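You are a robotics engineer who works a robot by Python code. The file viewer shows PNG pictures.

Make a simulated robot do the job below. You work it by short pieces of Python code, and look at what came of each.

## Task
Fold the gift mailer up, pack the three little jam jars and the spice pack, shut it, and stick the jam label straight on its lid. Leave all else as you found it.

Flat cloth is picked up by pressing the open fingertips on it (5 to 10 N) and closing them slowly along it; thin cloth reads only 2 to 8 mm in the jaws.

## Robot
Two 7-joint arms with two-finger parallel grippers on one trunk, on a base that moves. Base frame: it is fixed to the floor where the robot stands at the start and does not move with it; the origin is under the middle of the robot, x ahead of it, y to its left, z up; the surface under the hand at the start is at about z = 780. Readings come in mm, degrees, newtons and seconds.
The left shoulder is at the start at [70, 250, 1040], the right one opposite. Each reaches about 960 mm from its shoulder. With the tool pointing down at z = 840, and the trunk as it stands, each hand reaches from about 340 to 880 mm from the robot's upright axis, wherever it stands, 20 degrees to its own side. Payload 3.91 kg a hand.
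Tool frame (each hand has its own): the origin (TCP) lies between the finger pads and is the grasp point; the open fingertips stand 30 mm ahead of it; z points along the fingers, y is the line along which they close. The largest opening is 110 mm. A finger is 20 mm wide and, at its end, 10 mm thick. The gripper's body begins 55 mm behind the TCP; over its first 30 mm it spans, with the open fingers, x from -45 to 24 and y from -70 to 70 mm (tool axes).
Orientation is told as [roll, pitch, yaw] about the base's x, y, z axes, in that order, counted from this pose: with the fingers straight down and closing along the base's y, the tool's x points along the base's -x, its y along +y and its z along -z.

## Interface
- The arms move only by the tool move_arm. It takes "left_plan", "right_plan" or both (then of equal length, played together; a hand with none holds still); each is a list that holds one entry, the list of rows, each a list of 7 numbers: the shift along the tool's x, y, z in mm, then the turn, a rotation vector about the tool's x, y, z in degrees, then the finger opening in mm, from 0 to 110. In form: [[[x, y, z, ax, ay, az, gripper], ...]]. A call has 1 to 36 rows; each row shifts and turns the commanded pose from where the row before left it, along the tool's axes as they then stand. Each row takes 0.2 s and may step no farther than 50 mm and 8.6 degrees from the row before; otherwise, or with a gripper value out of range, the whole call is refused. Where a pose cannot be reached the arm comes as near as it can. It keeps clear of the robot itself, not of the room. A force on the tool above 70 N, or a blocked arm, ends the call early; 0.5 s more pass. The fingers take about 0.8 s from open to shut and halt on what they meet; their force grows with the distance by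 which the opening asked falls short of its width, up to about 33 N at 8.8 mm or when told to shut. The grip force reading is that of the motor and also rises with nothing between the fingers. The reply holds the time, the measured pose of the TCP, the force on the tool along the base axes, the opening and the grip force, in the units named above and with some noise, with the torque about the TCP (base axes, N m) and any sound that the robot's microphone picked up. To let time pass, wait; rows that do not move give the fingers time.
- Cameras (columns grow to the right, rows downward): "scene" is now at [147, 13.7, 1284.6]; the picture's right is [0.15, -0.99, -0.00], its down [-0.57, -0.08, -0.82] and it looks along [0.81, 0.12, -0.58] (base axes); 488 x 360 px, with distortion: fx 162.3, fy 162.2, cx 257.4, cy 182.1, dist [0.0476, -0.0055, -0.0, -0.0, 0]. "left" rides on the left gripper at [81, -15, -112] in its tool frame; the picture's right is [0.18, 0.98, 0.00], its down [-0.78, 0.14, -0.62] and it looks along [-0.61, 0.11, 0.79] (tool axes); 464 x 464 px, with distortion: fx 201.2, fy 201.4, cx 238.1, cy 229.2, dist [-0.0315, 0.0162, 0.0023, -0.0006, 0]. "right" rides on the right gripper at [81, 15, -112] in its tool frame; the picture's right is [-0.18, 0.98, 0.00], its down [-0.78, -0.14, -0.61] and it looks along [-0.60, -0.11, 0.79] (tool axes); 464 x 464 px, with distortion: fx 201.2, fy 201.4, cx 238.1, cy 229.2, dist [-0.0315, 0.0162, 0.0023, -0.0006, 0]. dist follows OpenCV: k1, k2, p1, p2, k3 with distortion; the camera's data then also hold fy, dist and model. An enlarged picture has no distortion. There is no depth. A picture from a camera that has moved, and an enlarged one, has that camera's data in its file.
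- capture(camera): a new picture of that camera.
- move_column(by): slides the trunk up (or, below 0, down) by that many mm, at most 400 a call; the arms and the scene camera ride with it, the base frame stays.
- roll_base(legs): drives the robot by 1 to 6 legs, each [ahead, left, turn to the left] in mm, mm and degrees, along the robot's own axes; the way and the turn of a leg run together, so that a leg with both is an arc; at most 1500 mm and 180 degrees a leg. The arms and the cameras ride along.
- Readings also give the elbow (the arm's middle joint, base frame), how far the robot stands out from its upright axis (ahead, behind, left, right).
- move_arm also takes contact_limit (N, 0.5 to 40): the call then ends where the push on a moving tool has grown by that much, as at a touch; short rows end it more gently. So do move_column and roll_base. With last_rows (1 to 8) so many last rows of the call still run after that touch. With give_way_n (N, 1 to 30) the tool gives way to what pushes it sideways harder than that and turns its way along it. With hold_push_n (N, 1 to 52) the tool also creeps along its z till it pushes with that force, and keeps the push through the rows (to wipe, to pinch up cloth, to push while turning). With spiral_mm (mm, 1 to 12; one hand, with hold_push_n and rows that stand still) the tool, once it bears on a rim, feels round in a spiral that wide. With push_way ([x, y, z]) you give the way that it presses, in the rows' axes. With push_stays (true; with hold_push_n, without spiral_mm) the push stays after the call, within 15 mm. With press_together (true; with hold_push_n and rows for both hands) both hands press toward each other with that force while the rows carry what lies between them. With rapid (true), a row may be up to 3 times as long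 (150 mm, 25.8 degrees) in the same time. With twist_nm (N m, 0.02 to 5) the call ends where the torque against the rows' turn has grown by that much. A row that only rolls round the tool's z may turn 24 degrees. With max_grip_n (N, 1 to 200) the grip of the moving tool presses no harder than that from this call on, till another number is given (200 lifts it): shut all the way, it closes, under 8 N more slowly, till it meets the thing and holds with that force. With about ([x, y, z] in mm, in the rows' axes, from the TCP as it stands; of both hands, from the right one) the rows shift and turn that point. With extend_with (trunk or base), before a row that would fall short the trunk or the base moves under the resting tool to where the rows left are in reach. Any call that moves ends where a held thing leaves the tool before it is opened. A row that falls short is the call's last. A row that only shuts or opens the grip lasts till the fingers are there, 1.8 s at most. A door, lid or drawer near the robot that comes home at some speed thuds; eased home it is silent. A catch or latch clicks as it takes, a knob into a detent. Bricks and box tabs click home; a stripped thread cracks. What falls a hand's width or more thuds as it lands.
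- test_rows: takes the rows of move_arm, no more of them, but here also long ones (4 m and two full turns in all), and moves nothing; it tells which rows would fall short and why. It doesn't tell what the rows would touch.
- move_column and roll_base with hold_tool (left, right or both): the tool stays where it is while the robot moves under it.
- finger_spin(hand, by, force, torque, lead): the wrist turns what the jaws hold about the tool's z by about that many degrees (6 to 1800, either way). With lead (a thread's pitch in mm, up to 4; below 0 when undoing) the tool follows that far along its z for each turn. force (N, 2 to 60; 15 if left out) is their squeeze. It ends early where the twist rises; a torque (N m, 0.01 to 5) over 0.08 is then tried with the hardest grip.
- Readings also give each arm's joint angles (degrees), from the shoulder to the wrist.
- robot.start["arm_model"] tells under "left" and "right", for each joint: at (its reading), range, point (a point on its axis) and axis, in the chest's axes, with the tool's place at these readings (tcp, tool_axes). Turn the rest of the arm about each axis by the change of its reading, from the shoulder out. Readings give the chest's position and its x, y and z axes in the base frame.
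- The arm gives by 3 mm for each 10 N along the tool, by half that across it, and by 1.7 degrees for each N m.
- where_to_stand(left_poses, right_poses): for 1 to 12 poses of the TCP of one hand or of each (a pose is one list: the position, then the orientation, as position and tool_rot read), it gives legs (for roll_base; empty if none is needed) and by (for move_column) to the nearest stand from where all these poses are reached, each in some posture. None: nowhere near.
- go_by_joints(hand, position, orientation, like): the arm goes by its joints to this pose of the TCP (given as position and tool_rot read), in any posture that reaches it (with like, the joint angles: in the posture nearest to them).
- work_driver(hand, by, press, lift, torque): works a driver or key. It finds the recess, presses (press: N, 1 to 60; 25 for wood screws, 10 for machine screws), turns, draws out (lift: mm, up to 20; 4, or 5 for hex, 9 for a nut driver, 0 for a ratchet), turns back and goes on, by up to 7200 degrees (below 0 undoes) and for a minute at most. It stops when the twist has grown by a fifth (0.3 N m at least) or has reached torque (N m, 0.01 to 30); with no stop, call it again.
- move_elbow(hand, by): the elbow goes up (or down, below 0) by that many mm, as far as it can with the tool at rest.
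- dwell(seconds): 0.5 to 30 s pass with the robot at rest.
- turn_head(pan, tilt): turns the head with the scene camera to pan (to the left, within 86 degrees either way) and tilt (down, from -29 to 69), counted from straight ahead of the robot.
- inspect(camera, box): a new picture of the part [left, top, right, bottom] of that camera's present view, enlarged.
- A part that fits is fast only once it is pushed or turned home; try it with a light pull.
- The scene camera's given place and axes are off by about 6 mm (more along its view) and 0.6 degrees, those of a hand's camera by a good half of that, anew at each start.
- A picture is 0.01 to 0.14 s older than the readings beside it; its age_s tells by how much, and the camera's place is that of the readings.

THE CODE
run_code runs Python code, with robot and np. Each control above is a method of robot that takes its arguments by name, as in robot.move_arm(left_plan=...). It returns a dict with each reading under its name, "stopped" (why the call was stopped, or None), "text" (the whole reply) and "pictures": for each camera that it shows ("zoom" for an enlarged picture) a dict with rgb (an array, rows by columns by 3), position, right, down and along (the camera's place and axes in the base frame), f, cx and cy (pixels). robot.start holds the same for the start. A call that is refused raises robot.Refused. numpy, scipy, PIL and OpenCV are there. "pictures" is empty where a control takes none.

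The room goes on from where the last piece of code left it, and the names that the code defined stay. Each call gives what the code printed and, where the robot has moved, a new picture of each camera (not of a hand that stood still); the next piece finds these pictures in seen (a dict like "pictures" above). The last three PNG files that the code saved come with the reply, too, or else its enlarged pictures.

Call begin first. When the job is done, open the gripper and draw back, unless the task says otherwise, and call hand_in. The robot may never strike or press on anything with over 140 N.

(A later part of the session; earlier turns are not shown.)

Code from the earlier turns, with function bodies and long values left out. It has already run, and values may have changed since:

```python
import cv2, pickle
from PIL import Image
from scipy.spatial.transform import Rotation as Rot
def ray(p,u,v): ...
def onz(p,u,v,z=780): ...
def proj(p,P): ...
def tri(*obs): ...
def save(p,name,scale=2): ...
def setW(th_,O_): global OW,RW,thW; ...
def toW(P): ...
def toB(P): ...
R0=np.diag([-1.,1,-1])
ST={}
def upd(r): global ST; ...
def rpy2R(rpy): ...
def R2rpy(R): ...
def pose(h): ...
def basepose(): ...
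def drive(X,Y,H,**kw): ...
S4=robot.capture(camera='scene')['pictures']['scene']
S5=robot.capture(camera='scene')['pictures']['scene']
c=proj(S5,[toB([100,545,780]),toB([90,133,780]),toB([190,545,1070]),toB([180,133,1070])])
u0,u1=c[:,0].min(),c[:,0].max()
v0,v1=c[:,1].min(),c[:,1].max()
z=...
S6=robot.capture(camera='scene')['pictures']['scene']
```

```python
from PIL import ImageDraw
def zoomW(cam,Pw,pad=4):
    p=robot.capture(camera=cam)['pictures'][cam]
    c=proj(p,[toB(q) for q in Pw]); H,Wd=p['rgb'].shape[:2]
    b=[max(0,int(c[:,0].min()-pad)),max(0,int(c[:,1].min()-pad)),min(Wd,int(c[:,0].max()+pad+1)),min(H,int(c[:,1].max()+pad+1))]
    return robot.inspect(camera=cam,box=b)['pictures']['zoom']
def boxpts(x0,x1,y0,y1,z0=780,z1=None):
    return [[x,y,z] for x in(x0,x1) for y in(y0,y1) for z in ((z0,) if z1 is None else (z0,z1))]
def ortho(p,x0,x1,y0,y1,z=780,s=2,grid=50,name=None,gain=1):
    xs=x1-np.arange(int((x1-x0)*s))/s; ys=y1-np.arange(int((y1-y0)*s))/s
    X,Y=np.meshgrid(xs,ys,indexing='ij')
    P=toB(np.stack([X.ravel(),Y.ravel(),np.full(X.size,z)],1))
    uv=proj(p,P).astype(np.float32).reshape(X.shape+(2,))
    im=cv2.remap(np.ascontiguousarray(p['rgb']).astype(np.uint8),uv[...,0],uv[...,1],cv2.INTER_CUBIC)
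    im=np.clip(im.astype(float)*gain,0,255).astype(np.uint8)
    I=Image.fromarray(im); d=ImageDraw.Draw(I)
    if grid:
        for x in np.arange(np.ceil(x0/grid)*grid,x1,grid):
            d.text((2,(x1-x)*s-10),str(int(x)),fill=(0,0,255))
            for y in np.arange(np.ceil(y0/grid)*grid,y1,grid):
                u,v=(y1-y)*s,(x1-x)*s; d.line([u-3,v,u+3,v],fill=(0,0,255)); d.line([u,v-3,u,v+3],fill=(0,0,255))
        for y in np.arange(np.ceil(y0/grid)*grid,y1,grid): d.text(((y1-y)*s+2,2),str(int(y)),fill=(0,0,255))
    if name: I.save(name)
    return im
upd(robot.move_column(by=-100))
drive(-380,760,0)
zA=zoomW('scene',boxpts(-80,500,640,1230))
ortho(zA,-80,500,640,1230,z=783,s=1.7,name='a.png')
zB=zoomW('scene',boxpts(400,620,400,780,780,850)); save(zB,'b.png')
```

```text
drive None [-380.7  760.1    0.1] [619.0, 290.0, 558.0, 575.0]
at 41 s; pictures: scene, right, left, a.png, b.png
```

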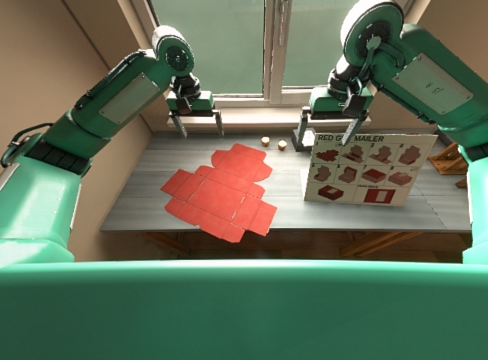

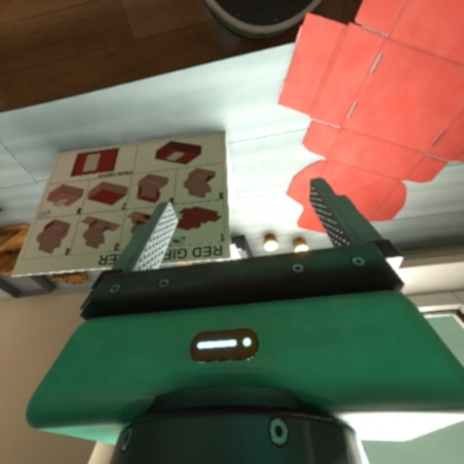

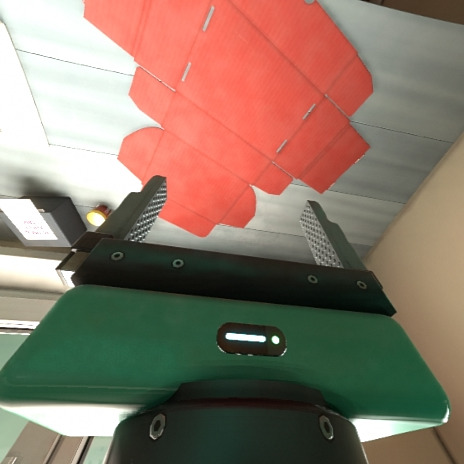

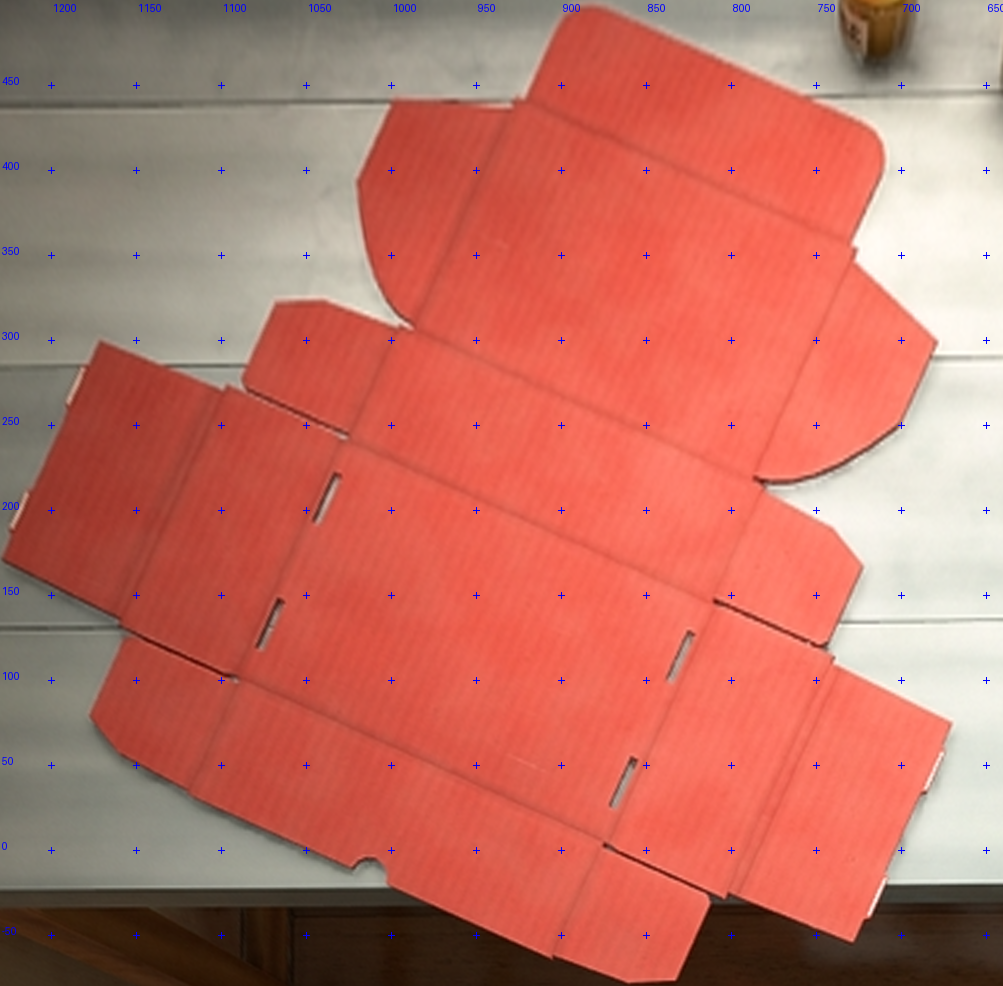

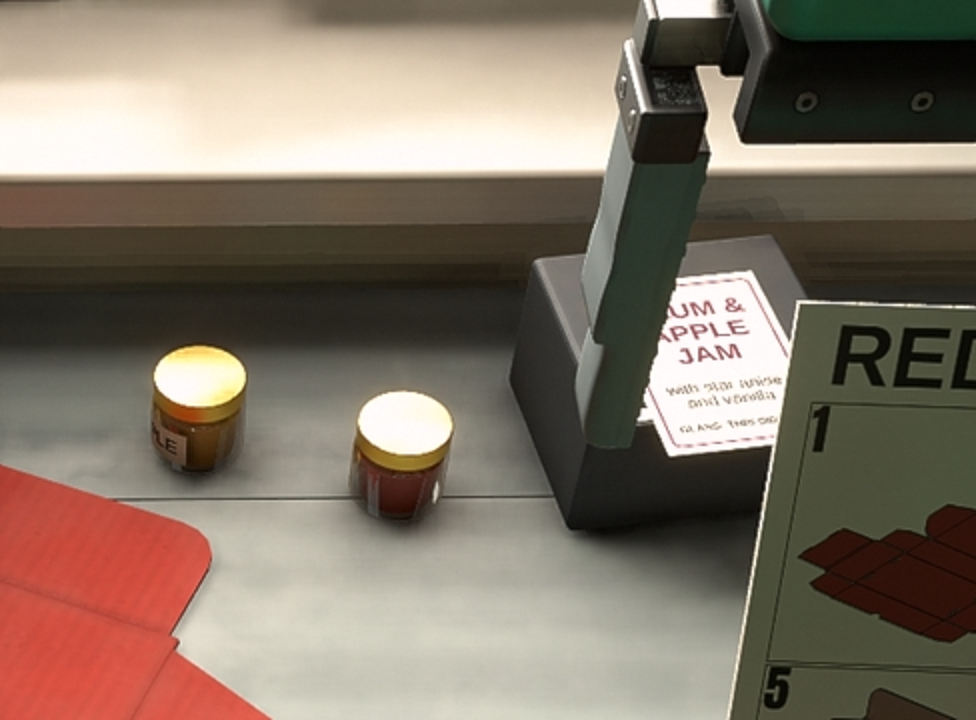

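```python
from scipy.spatial.transform import Slerp
GR={'left':110.,'right':110.}
def Rz(a): return Rot.from_euler('z',a,degrees=True).as_matrix()
def Rx(a): return Rot.from_euler('x',a,degrees=True).as_matrix()
def Ry(a): return Rot.from_euler('y',a,degrees=True).as_matrix()
def down(yaw=0): return Rz(yaw)@R0
def force(h): return np.array(ST[h+'_contact_force'])@RW
def interp(p0,Ra,p1,Rb,n):
    w=Rot.from_matrix(Ra.T@Rb).as_rotvec()
    return [(p0+(p1-p0)*k/n, Ra@Rot.from_rotvec(w*k/n).as_matrix()) for k in range(1,n+1)]
def nsteps(p0,Ra,p1,Rb,step,astep):
    return max(1,int(np.ceil(max(np.linalg.norm(p1-p0)/step,np.degrees(Rot.from_matrix(Ra.T@Rb).magnitude())/astep)-1e-9)))
def rows_from(p,R,poses):
    rows=[]
    for q,Q,g in poses:
        d=R.T@(q-p); w=np.degrees(Rot.from_matrix(R.T@Q).as_rotvec())
        rows.append([float(x) for x in (*d,*w,g)]); p,R=q,Q
    return rows
def dense(h,way,step=30,astep=7,start=None):
    p,R=start if start else pose(h); g=GR[h]; out=[]
    for w in way:
        q=np.array(w[0],float) if w[0] is not None else p
        Q=w[1] if len(w)>1 and w[1] is not None else R
        g1=w[2] if len(w)>2 and w[2] is not None else g
        n=nsteps(p,R,q,Q,step,astep)
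        out+=[(a,b,g1) for a,b in interp(p,R,q,Q,n)]; p,R,g=q,Q,g1
    return out
def rep(hs=('left','right')):
    for h in hs:
        p,R=pose(h)
        print(f" {h}: p",p,'rpy',R2rpy(R),'F',force(h),'open',ST[h+'_opening'],'gf',ST[h+'_grip_force'],'elbow',toW(ST[h+'_elbow']).round(0))
def extra(r):
    known=('t:','left_','right_','trunk travel','robot x','stands out','chest ','head pan')
    L=[l for l in r['text'].split('\n') if l and not l.startswith(known)]
    if L: print('  >>',' | '.join(L))
def play(rows,quiet=False,**kw):
    n=max(len(v) for v in rows.values())
    for h in rows:
        rows[h]=rows[h]+[[0,0,0,0,0,0,rows[h][-1][6]]]*(n-len(rows[h]))
    for i in range(0,n,36):
        r=upd(robot.move_arm(**{h+'_plan':[rows[h][i:i+36]] for h in rows},**kw))
        for h in rows: GR[h]=rows[h][i:i+36][-1][6]
        extra(r)
        if r['stopped']: print('  STOP:',r['stopped']); break
    if not quiet: rep(list(rows))
    return r
def path(h,way,step=30,astep=7,quiet=False,**kw):
    p,R=pose(h)
    return play({h:rows_from(p,R,dense(h,way,step,astep))},quiet=quiet,**kw)
def go(h,p=None,R=None,g=None,**kw): return path(h,[(p,R,g)],**kw)
def rel(h,d,step=10,g=None,quiet=False,**kw):
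    p,R=pose(h); d=np.array(d,float); n=max(1,int(np.ceil(np.linalg.norm(d)/step-1e-9)))
    return play({h:[[*map(float,R.T@d/n),0,0,0,GR[h] if g is None else g]]*n},quiet=quiet,**kw)
def grip(h,g,n=1,**kw): return play({h:[[0,0,0,0,0,0,g]]*n},**kw)
def test(h,way,step=45,astep=8):
    p,R=pose(h); rows=rows_from(p,R,dense(h,way,400,60))
    r=robot.test_rows(**{h+'_plan':[rows]}); print(r['text']); return r
test('right',[([30,610,900],down(0),0)])
test('left',[([150,950,900],down(0),0)])
```

```text
every row is in reach
every row is in reach
at 41 s; pictures: scene
```

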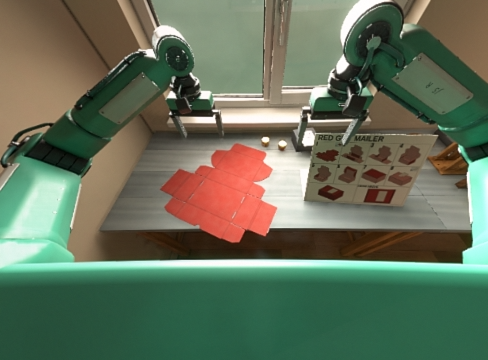

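```python
path('right',[([20,630,1170],down(0),0),([20,630,860],down(0),0)])
r=rel('right',[0,0,-70],step=4,contact_limit=3)
upd(robot.dwell(seconds=0.6)); rep(['right'])
grip('right',0,n=3)
rel('right',[0,0,-2],step=1); upd(robot.dwell(seconds=0.6)); rep(['right'])
grip('right',0,n=3)
print(ST['text'])
```

```text
>> right joints allow a turn about the tool's z of: [290.0, -100.0]
 right: p [ 17.  629.4 861. ] rpy [0.1 0.  0.2] F [-0.  -0.9  0.2] open 0.0 gf 23.0 elbow [ -20.  265. 1118.]
  >> right joints allow a turn about the tool's z of: [310.0, -100.0] | stopped in row 15 (right hand): the force on the tool changed by as much as was asked; the commanded pose now lies on the row's line, as far along as the tool got
  STOP: stopped in row 15 (right hand): the force on the tool changed by as much as was asked; the commanded pose now lies on the row's line, as far along as the tool got
 right: p [ 18.  629.9 810.2] rpy [0.1 0.  0.2] F [ 0.3 -0.7  0. ] open 0.0 gf 23.5 elbow [ -25.  271. 1095.]
 right: p [ 17.7 628.6 810.6] rpy [0.1 0.  0.2] F [-0.8  0.   0. ] open 0.0 gf 23.0 elbow [ -25.  271. 1095.]
  >> right joints allow a turn about the tool's z of: [310.0, -100.0]
 right: p [ 17.7 628.6 810.7] rpy [0.1 0.  0.2] F [-0.2 -0.1 -0.5] open 0.0 gf 23.3 elbow [ -25.  271. 1095.]
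  >> right joints allow a turn about the tool's z of: [310.0, -100.0]
 right: p [ 17.8 629.6 809.7] rpy [0.  0.  0.2] F [-0.1 -3.3  5. ] open 0.0 gf 23.1 elbow [ -20.  271. 1092.]
 right: p [ 17.8 629.6 809.7] rpy [0.  0.  0.2] F [-0.1 -2.8  6.4] open 0.0 gf 23.4 elbow [ -20.  271. 1092.]
  >> right joints allow a turn about the tool's z of: [310.0, -100.0]
 right: p [ 17.8 629.6 809.7] rpy [0.  0.  0.2] F [-1.  -1.8  4.8] open 0.0 gf 23.4 elbow [ -20.  271. 1092.]
t: 51.8
left_position: [1088.9, 663.5, 1124.3]
left_tool_rot: [0.0, 0.2, -37.3]
left_contact_force: [-0.1, -0.3, -0.7]
left_mean force: [-0.01, 0.32, 0.25]
left_moment: [0.0, 0.02, 0.02]
left_opening: 110.0
left_grip_force: 0.0
left_joint angles: [74.6, 36.6, -57.4, 105.3, 83.3, -115.4, 63.7]
left_elbow: [1131.2, 996.7, 1158.9]
right_position: [768.4, 513.6, 809.7]
right_tool_rot: [0.0, 0.0, -37.3]
right_contact_force: [-1.9, -0.8, 4.8]
right_mean force: [-1.65, -1.8, 5.46]
right_moment: [-0.05, 0.04, 0.03]
right_opening: 0.0
right_grip_force: 23.4
right_joint angles: [64.1, 39.1, -101.4, 120.1, -122.3, 77.5, -93.3]
right_elbow: [520.3, 252.0, 1092.3]
right joints allow a turn about the tool's z of: [310.0, -100.0]
trunk travel left (down, up): [-672.0, 268.0]
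robot x, y, heading: [531.8, 859.7, -37.4]
stands out: [617.0, 290.0, 558.0, 561.0]
chest position: [533.5, 856.3, 1237.1]
chest axes: [[0.7947, -0.607, -0.0035], [0.607, 0.7947, 0.0001], [0.0027, -0.0022, 1.0]]
head pan, tilt: [0.0, 55.0]
at 52 s; pictures: scene, right
```

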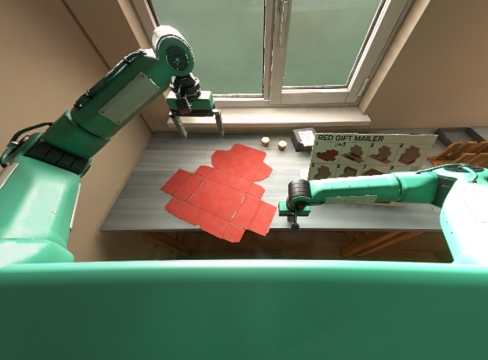

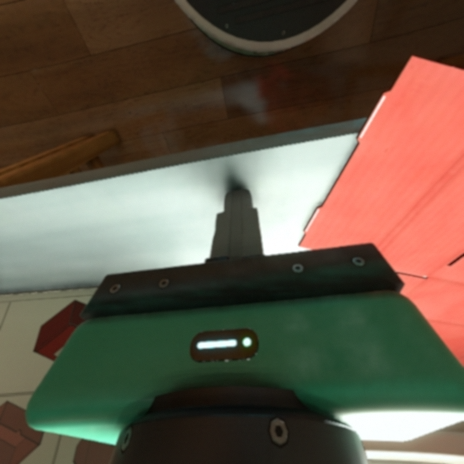

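```python
def extra(r):
    known=('t:','left_','right_','trunk travel','robot x','stands out','chest ','head pan','left joints allow','right joints allow')
    L=[l for l in r['text'].split('\n') if l and not l.startswith(known)]
    if L: print('  >>',' | '.join(L))
def planeview(p,O,ex,ey,a0,a1,b0,b1,s=3,grid=10,name=None,gain=1):
    # image of plane O+a*ex+b*ey (W frame); a to the right, b up
    A,B=np.meshgrid(a0+np.arange(int((a1-a0)*s))/s,b1-np.arange(int((b1-b0)*s))/s)
    P=toB(np.array(O,float)+A.reshape(-1,1)*np.array(ex)+B.reshape(-1,1)*np.array(ey))
    uv=proj(p,P).astype(np.float32).reshape(A.shape+(2,))
    im=cv2.remap(np.ascontiguousarray(p['rgb']).astype(np.uint8),uv[...,0],uv[...,1],cv2.INTER_CUBIC)
    im=np.clip(im.astype(float)*gain,0,255).astype(np.uint8)
    I=Image.fromarray(im); d=ImageDraw.Draw(I)
    if grid:
        for a in np.arange(np.ceil(a0/grid)*grid,a1,grid):
            d.text(((a-a0)*s+1,1),str(int(a)),fill=(0,0,255))
            for b in np.arange(np.ceil(b0/grid)*grid,b1,grid):
                u,v=(a-a0)*s,(b1-b)*s; d.line([u-1,v,u+1,v],fill=(0,0,255)); d.line([u,v-1,u,v+1],fill=(0,0,255))
        for b in np.arange(np.ceil(b0/grid)*grid,b1,grid): d.text((1,(b1-b)*s-5),str(int(b)),fill=(0,0,255))
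    if name: I.save(name)
    return im
rel('right',[0,0,60],step=20)
cam=toW(robot.capture(camera='scene')['pictures']['scene']['position'])
go('right',[60,720,1150],down(0),40)
p,R=pose('right'); print(cam)
z=zoomW('scene',boxpts(p[0]-100,p[0]+50,p[1]-100,p[1]+100,p[2]-40,p[2]+220))
planeview(z,p,[0,-1,0],[0,0,1],-110,110,-60,230,s=3,grid=20,name='a.png',gain=1.5)
go('right',[60,720,1150],down(85),40)
p,R=pose('right')
z=zoomW('scene',boxpts(p[0]-100,p[0]+50,p[1]-130,p[1]+100,p[2]-40,p[2]+220))
planeview(z,p,[0,-1,0],[0,0,1],-110,140,-60,230,s=3,grid=20,name='b.png',gain=1.5)
```

```text
right: p [ 16.5 629.  869.8] rpy [0.1 0.  0.2] F [-0.3  0.  -0.8] open 0.0 gf 23.8 elbow [ -17.  265. 1121.]
 right: p [  61.8  722.8 1149.8] rpy [ 0.   0.2 -0.2] F [-0.8 -0.5  0.1] open 40.1 gf 0.1 elbow [  56.  358. 1284.]
[-251.1  759.6 1452.2]
 right: p [  58.9  718.4 1147.3] rpy [-0.3  0.  84.9] F [ 0.4 -1.   0.2] open 40.1 gf 0.1 elbow [  62.  357. 1256.]
at 59 s; pictures: scene, right, a.png, b.png
```

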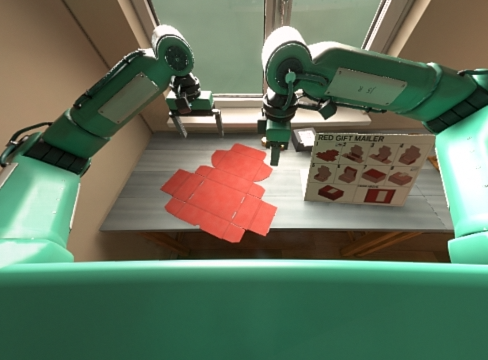

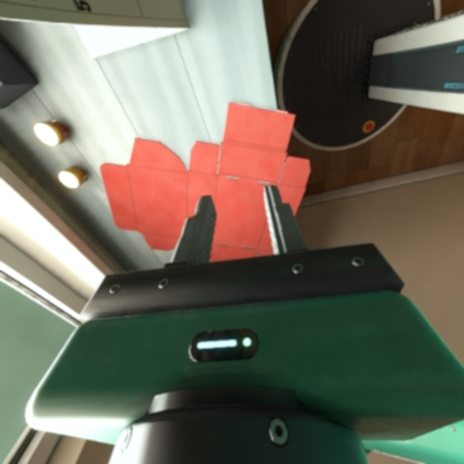

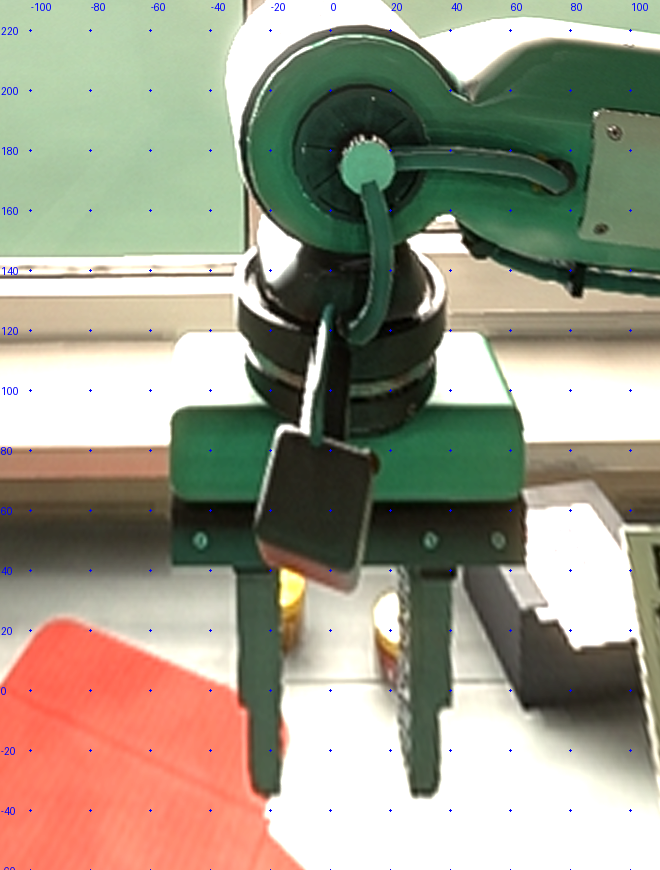

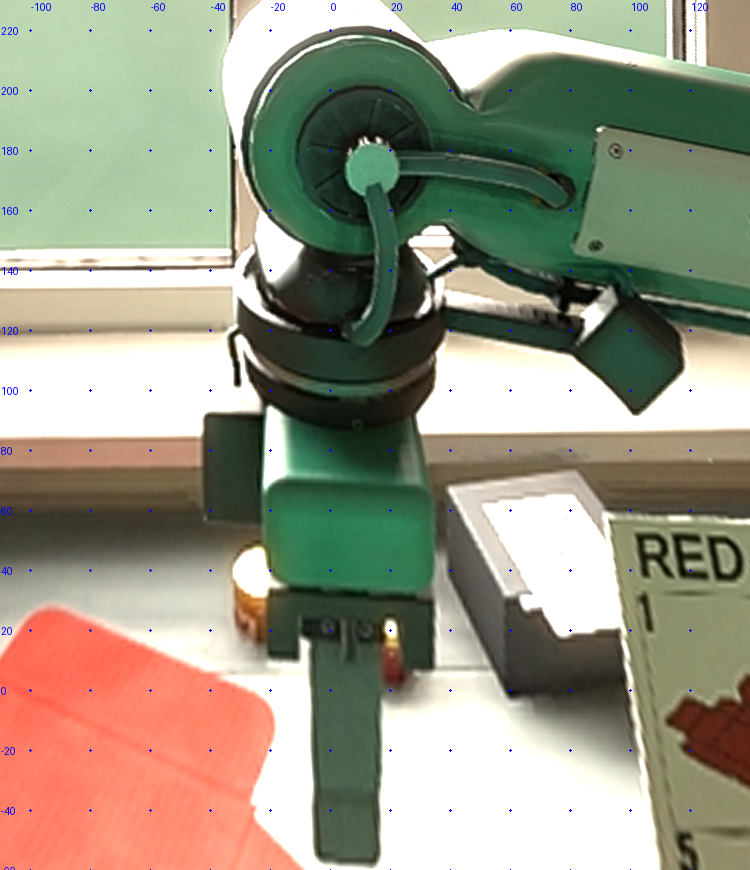

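```python
go('right',[-60,560,1100],down(0),0)
drive(-420,800,0)
go('left',[123,950,930],down(-24),100)
pL=robot.capture(camera='left')['pictures']['left']
ortho(pL,-80,260,680,1230,z=783,s=1.8,name='a.png')
print(ST['left_joint angles'],ST['stands out'])
```

```text
>> right hand out of reach, approached as far as the arm can: row 12 (row 12: joint 4 at its end (1 is at the shoulder); short by 5.0 mm and 2.0 degrees)
 right: p [ -47.4  575.4 1107.5] rpy [-0.1  0.2  8.4] F [ 0.1 -0.7 -0.5] open 0.1 gf 25.9 elbow [ -49.  210. 1248.]
drive None [-419.4  800.2    0.2] [618.0, 290.0, 558.0, 627.0]
 left: p [123.  951.3 933.6] rpy [  0.2  -0.2 -24. ] F [-0.   0.4  0.3] open 100.2 gf 0.0 elbow [ -45. 1285. 1117.]
[67.9, 38.1, -78.8, 106.8, 72.3, -92.2, 42.6] [594.0, 290.0, 555.0, 626.0]
at 67 s; pictures: scene, right, left, a.png
```

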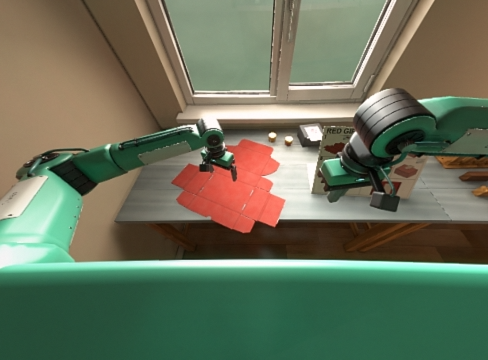

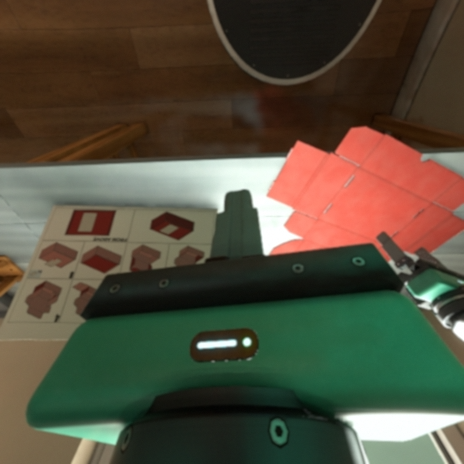

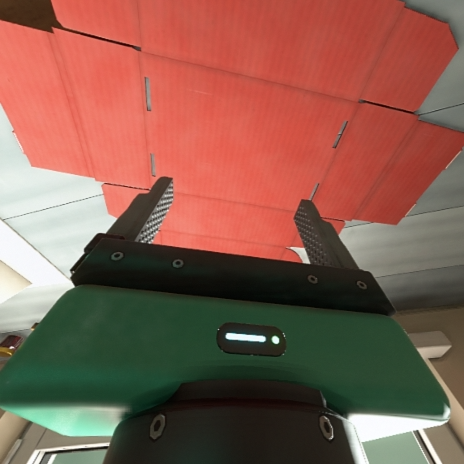

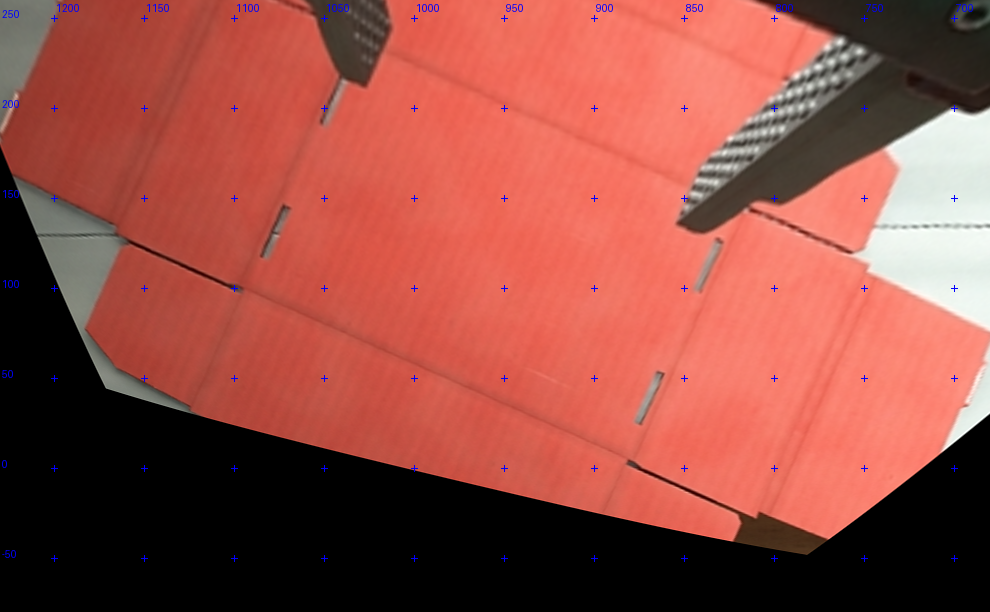

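```python
ortho(S4,-700,500,1000,1700,z=0,s=0.7,grid=100,name='a.png',gain=2.5)
ortho(S6,-100,750,400,1500,z=780,s=0.9,grid=100,name='b.png',gain=1.3)
```

```text
at 67 s; pictures: a.png, b.png
```

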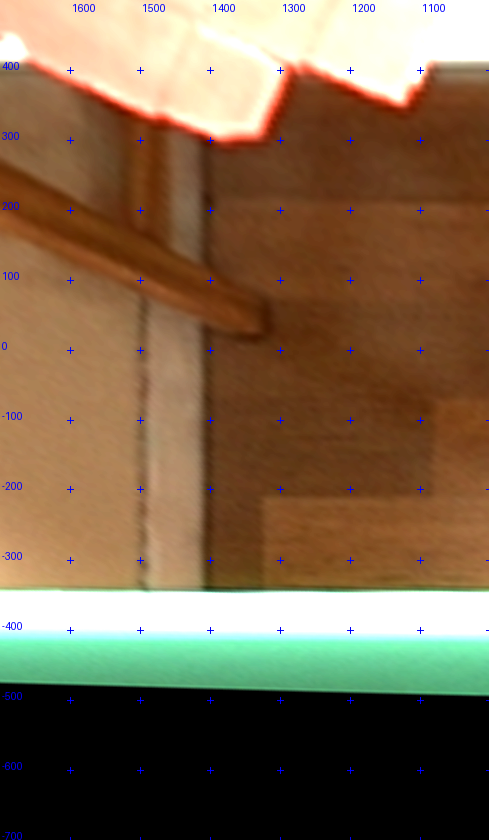

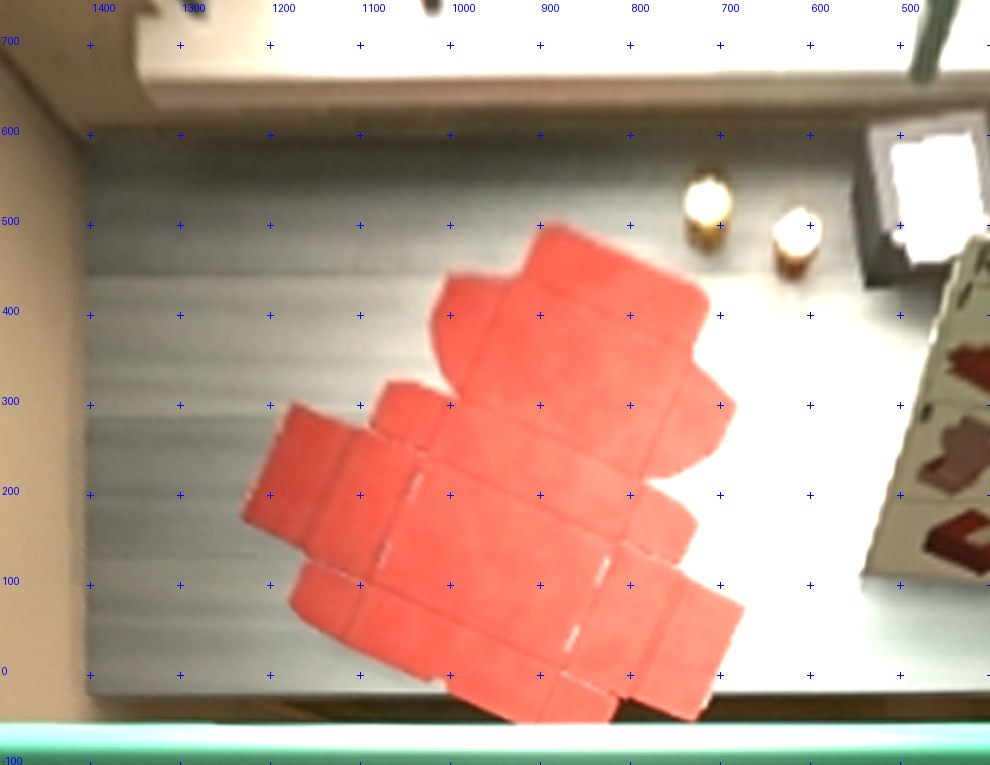

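```python
_rep=rep
def rep(hs=('left','right')):
    _rep(hs); ext=basepose()[1]+ST['stands out'][2]
    if ext>1365: print('  !!! left extent',round(ext))
go('left',[123,954,830],down(-24),100)
rel('left',[0,0,-25],step=3,contact_limit=3)
grip('left',100,n=5,hold_push_n=8)
p,R=pose('left')
path('left',[([75,920,p[2]],down(-12)),([35,890,p[2]],down(0))],step=8,astep=2,hold_push_n=8)
```

```text
left: p [121.8 952.4 828.7] rpy [  0.1   0.  -23.8] F [-0.2  0.2 -1.1] open 100.2 gf 0.0 elbow [ -61. 1274. 1073.]
  >> stopped in row 8 (left hand): the force on the tool changed by as much as was asked; the commanded pose now lies on the row's line, as far along as the tool got
  STOP: stopped in row 8 (left hand): the force on the tool changed by as much as was asked; the commanded pose now lies on the row's line, as far along as the tool got
 left: p [122.8 954.5 813. ] rpy [ -0.1  -0.1 -24. ] F [-0.3 -0.2  0.9] open 100.2 gf 0.0 elbow [ -61. 1272. 1067.]
 left: p [122.7 954.4 812.8] rpy [ -0.1  -0.1 -24. ] F [-0.9  2.3  6.8] open 100.1 gf 0.0 elbow [ -61. 1270. 1065.]
 left: p [ 33.8 887.8 813.1] rpy [ 0.1 -0.1 -0.1] F [0.2 0.7 5.3] open 99.9 gf 0.1 elbow [ -70. 1244. 1025.]
at 75 s; pictures: scene, left
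```

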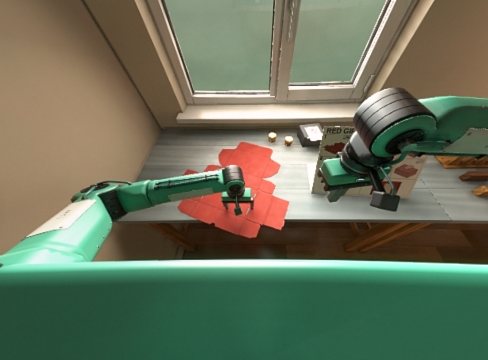

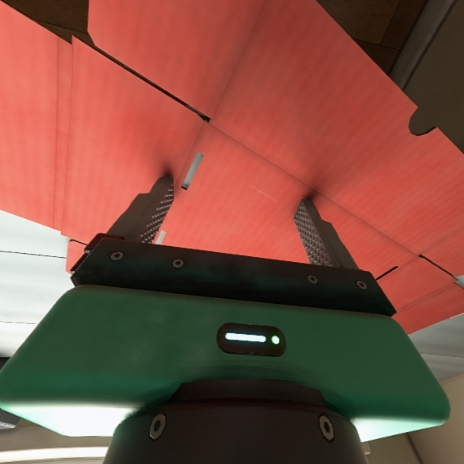

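```python
rel('left',[0,0,40],step=20)
go('left',[100,1000,1120],down(0),100)
zA=zoomW('scene',boxpts(-120,500,600,1230))
ortho(zA,-120,500,600,1230,z=783,s=1.5,name='a.png')
```

```text
left: p [ 32.1 886.6 850.7] rpy [-0.   0.1  0.1] F [-0.3 -0.2  0.2] open 100.0 gf 0.1 elbow [ -65. 1247. 1036.]
 left: p [ 103.6 1001.8 1119.6] rpy [ 0.1  0.2 -0.1] F [0.8 0.1 0.6] open 100.0 gf 0.1 elbow [ -60. 1323. 1225.]
  !!! left extent 1401
at 78 s; pictures: scene, left, a.png
```

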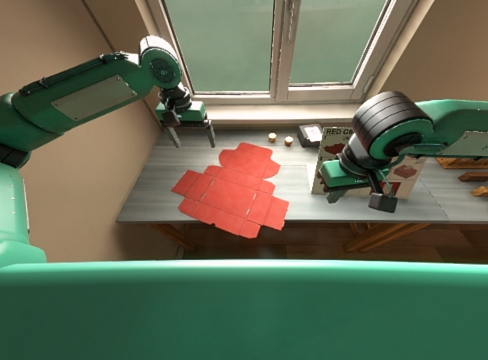

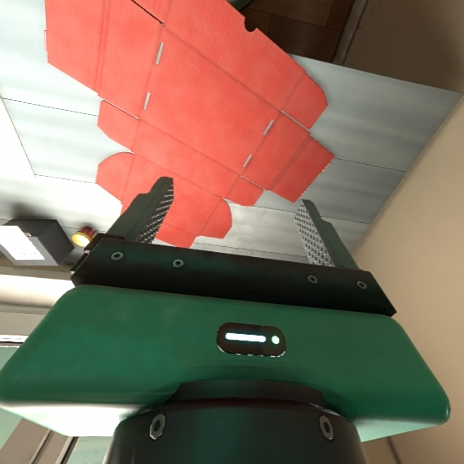

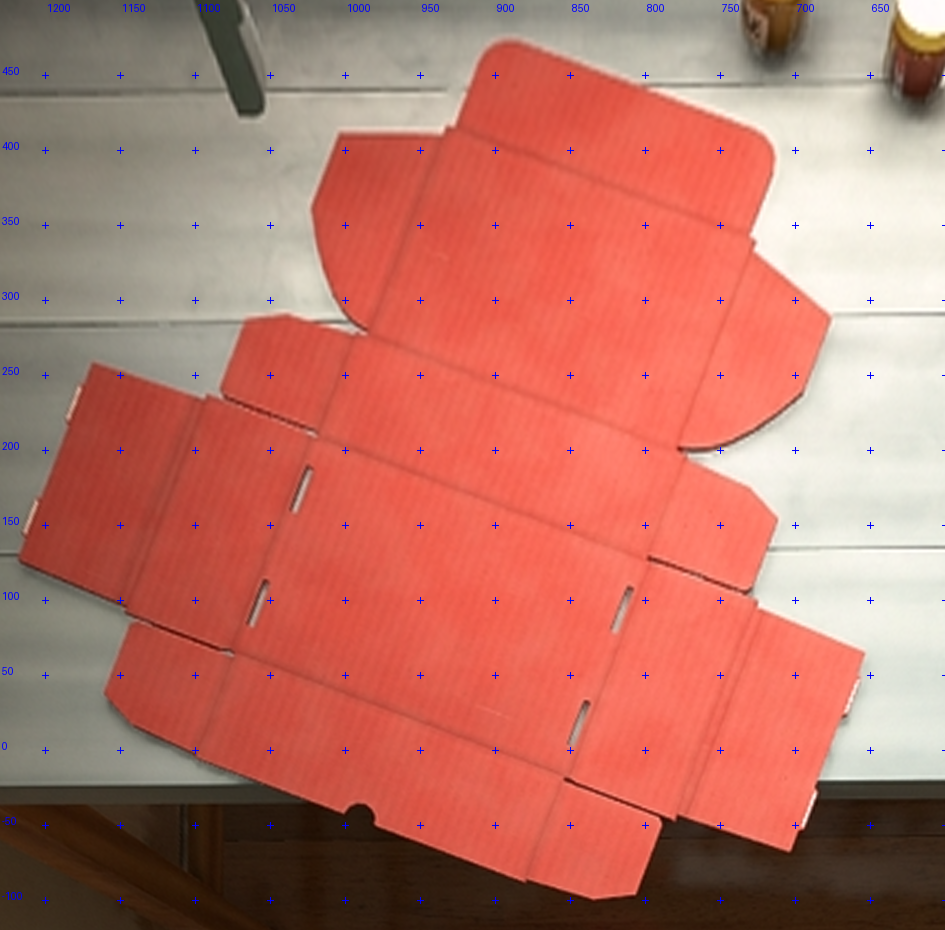

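```python
drive(-580,750,0)
BX=[95,940,-20.5]
def bp(u,v,h): return np.array([BX[0],BX[1],780.])+Rz(BX[2])@np.array([u,v,h],float)
def bR(R): return Rz(BX[2])@R
def inB(P): return Rz(BX[2]).T@(np.array(P,float)-np.array([BX[0],BX[1],780.]))
def tcp_for(c,R,local): return np.array(c,float)-R@np.array(local,float)
Rf=bR(Ry(-35)@R0); print(Rf)
c0=bp(-140,-70,-35)
p0=tcp_for(c0,Rf,[-10,0,30])
test('right',[(p0+[-30,10,120],Rf),(p0,Rf),(tcp_for(bp(-50,-70,45),Rf,[-10,0,30]),Rf)])
test('left',[(bp(30,40,80),bR(R0)),(bp(30,40,33),bR(R0))])
rep()
```

```text
drive None [-579.5  749.8    0.2] [574.0, 290.0, 601.0, 626.0]
[[-0.8  0.4  0.5]
 [ 0.3  0.9 -0.2]
 [-0.6  0.  -0.8]]
every row is in reach
every row is in reach
 left: p [ -54.5  953.5 1121. ] rpy [0.  0.  0.1] F [ 0.9 -0.5 -0.3] open 100.0 gf 0.2 elbow [-218. 1276. 1230.]
 right: p [-242.4  566.6 1108.3] rpy [0.  0.  8.6] F [ 0.5 -0.3  0.1] open 0.1 gf 25.7 elbow [-242.  201. 1248.]
at 80 s; pictures: scene, right, left
```

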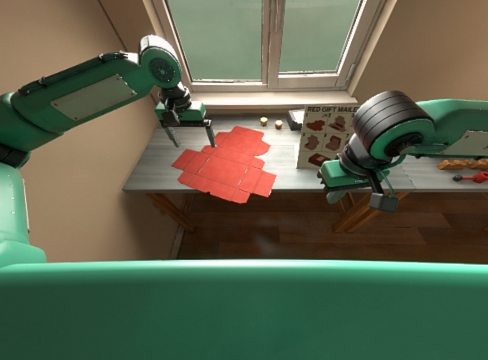

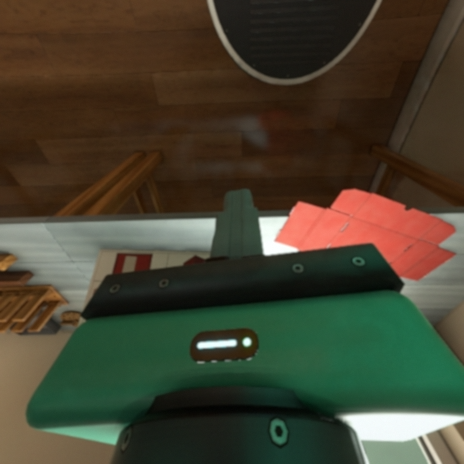

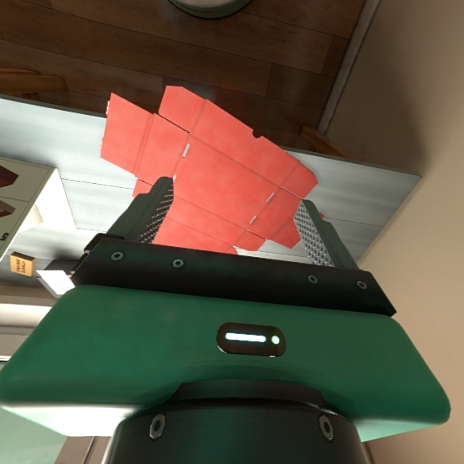

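```python
def pin(h,u,v,R,g,F=10,hgt=3,above=True):
    R=bR(R)
    tip=bp(u,v,hgt); p=tip-R@np.array([0,0,30.])
    if above: go(h,p+[0,0,100],R,g,quiet=True)
    go(h,p+[0,0,12],R,g,quiet=True)
    go(h,p+[0,0,6],R,g,quiet=True)
    rel(h,[0,0,-18],step=3,contact_limit=2.5,quiet=True)
    grip(h,g,n=6,hold_push_n=F,push_stays=True,push_way=[float(x) for x in R.T@np.array([0,0,-1.])])
pin('left',15,50,R0,80,F=12)
p0=tcp_for(bp(-175,-75,-35),Rf,[-10,0,30])
path('right',[(p0+[-30,10,160],Rf,0),(p0+[-20,7,0],Rf)])
go('right',tcp_for(bp(-138,-75,-32),Rf,[-10,0,30]),Rf,step=10)
z=zoomW('scene',boxpts(-160,200,720,1120,740,900)); save(z,'a.png')
```

```text
>> stopped in row 4 (left hand): the force on the tool changed by as much as was asked; the commanded pose now lies on the row's line, as far along as the tool got
  STOP: stopped in row 4 (left hand): the force on the tool changed by as much as was asked; the commanded pose now lies on the row's line, as far along as the tool got
 left: p [126.4 983.6 813.1] rpy [  0.    0.  -20.4] F [-4.3  2.  11.7] open 79.7 gf 0.0 elbow [-180. 1176. 1100.]
 right: p [-138.6  947.   762.9] rpy [ -0.4 -35.1 -20.6] F [-0.3 -0.6 -0.2] open 0.1 gf 25.4 elbow [-177.  657. 1077.]
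 right: p [-84.3 927.9 766.7] rpy [  0.1 -34.8 -20.2] F [-0.4  0.2 -0.2] open 0.1 gf 25.4 elbow [-161.  632. 1090.]
at 93 s; pictures: scene, right, left, a.png
```

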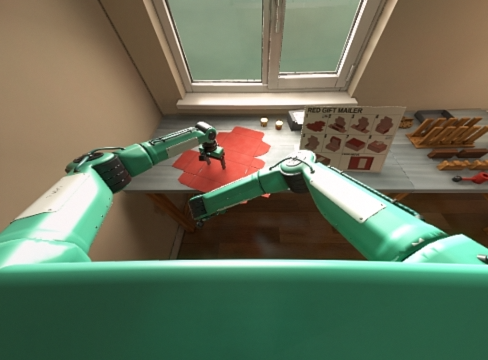

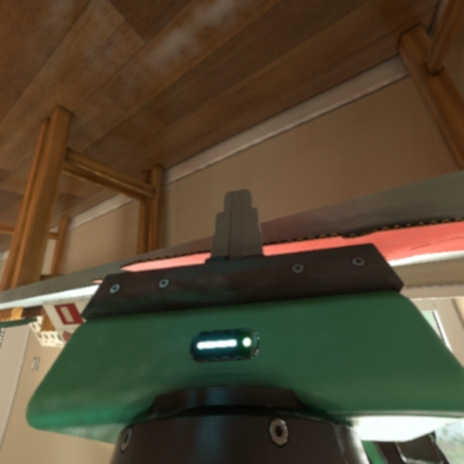

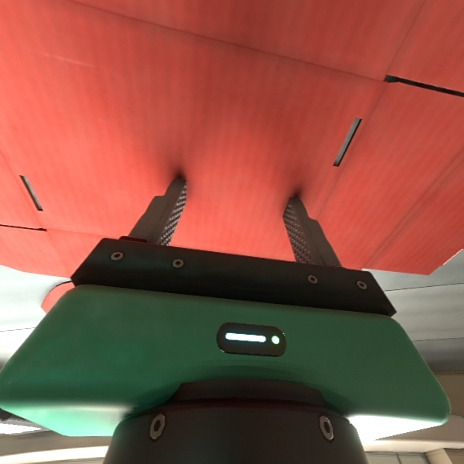

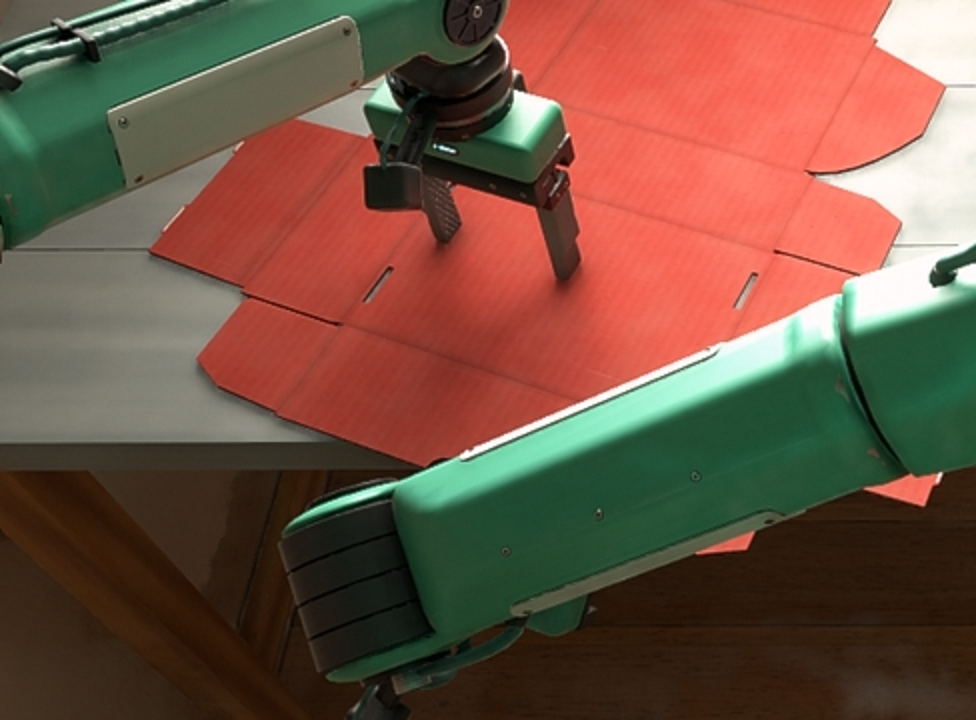

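```python
def mf(h,s=0.6):
    r=upd(robot.dwell(seconds=s)); return Rz(BX[2]).T@(np.array(r[h+'_mean force'])@RW)
def arcF(th,r=52,v=-75): 
    t=np.radians(th); return tcp_for(bp(-78.5-r*np.cos(t)-3*np.sin(t),v,3+r*np.sin(t)-3*np.cos(t)),Rf,[-10,0,30])
np.set_printoptions(precision=2)
print('zero',mf('right',1.5))
for ths in ([-20,-10],[0,10],[20,30,40],[50,60],[70,80,90]):
    path('right',[(arcF(t),Rf) for t in ths],step=6,quiet=True)
    print(ths[-1],mf('right',1.0), force('left'))
np.set_printoptions(precision=1)
z=zoomW('scene',boxpts(-160,200,720,1120,740,900)); save(z,'a.png')
```

```text
zero [ 0.04 -0.11  0.02]
-10 [-1.9   0.95 -2.11] [ 2.19  0.92 12.6 ]
10 [-2.7  -0.7  -3.11] [ 3.51  0.68 12.9 ]
40 [-2.99 -0.7  -2.67] [ 3.47 -1.24 12.6 ]
60 [-2.82  0.09 -2.58] [ 2.61 -0.77 11.3 ]
90 [-4.05 -0.27 -1.61] [ 2.82 -1.87 11.6 ]
at 106 s; pictures: scene, right, a.png
```

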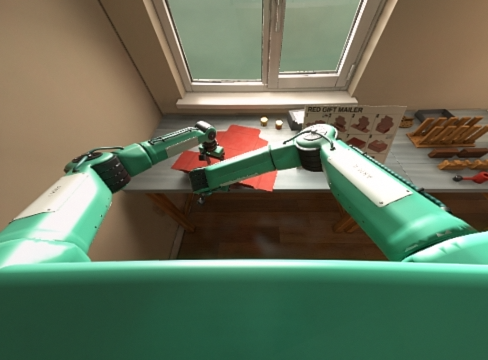

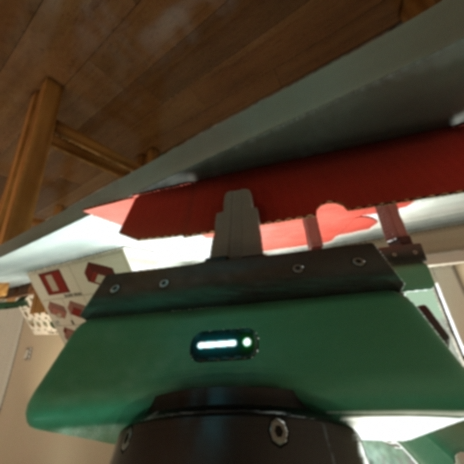

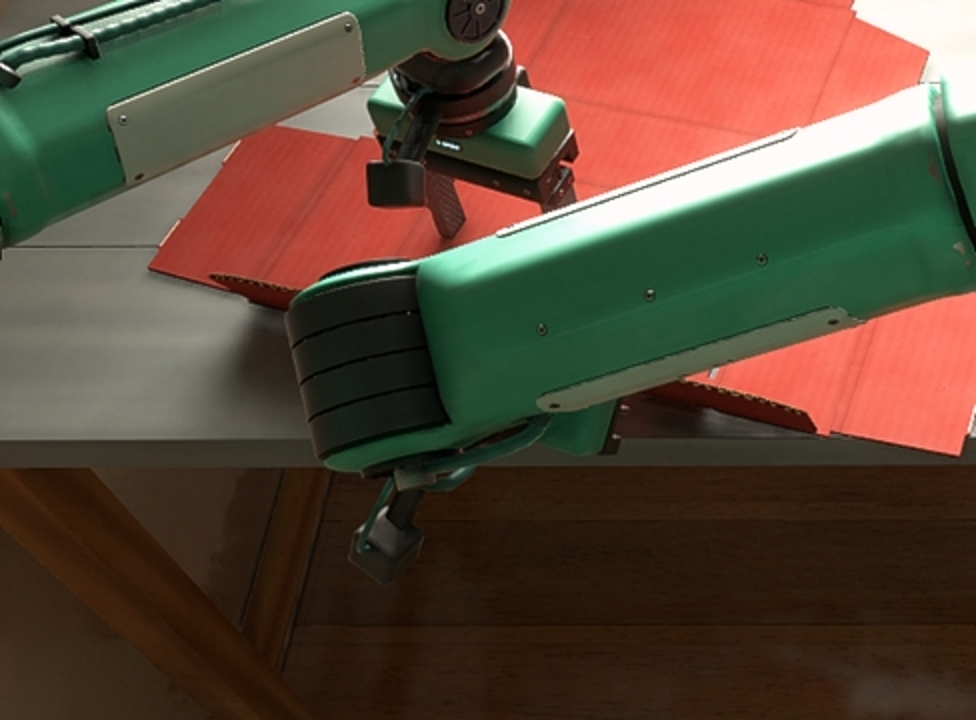

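```python
p,R=pose('right')
path('right',[(p+Rz(BX[2])@np.array([-50,0,10]),Rf),(p+Rz(BX[2])@np.array([-90,0,20]),Rf)],step=8)
pR=robot.capture(camera='right')['pictures']['right']
go('right',[-120,600,980],Ry(-20)@R0)
zA=zoomW('scene',boxpts(-120,500,600,1230)); save(zA,'b.png')
ortho(zA,-120,500,600,1230,z=783,s=1.5,name='a.png')
```

```text
right: p [-116.3  937.6  873.2] rpy [  0.1 -35.3 -20.5] F [ 0.2 -0.3 -0.2] open 0.1 gf 25.9 elbow [-139.  633. 1143.]
 right: p [-121.8  601.4  982.2] rpy [  0.1 -20.   -0.1] F [-0.5 -0.2 -0.6] open 0.1 gf 25.6 elbow [-198.  244. 1261.]
at 114 s; pictures: scene, right, b.png, a.png
```

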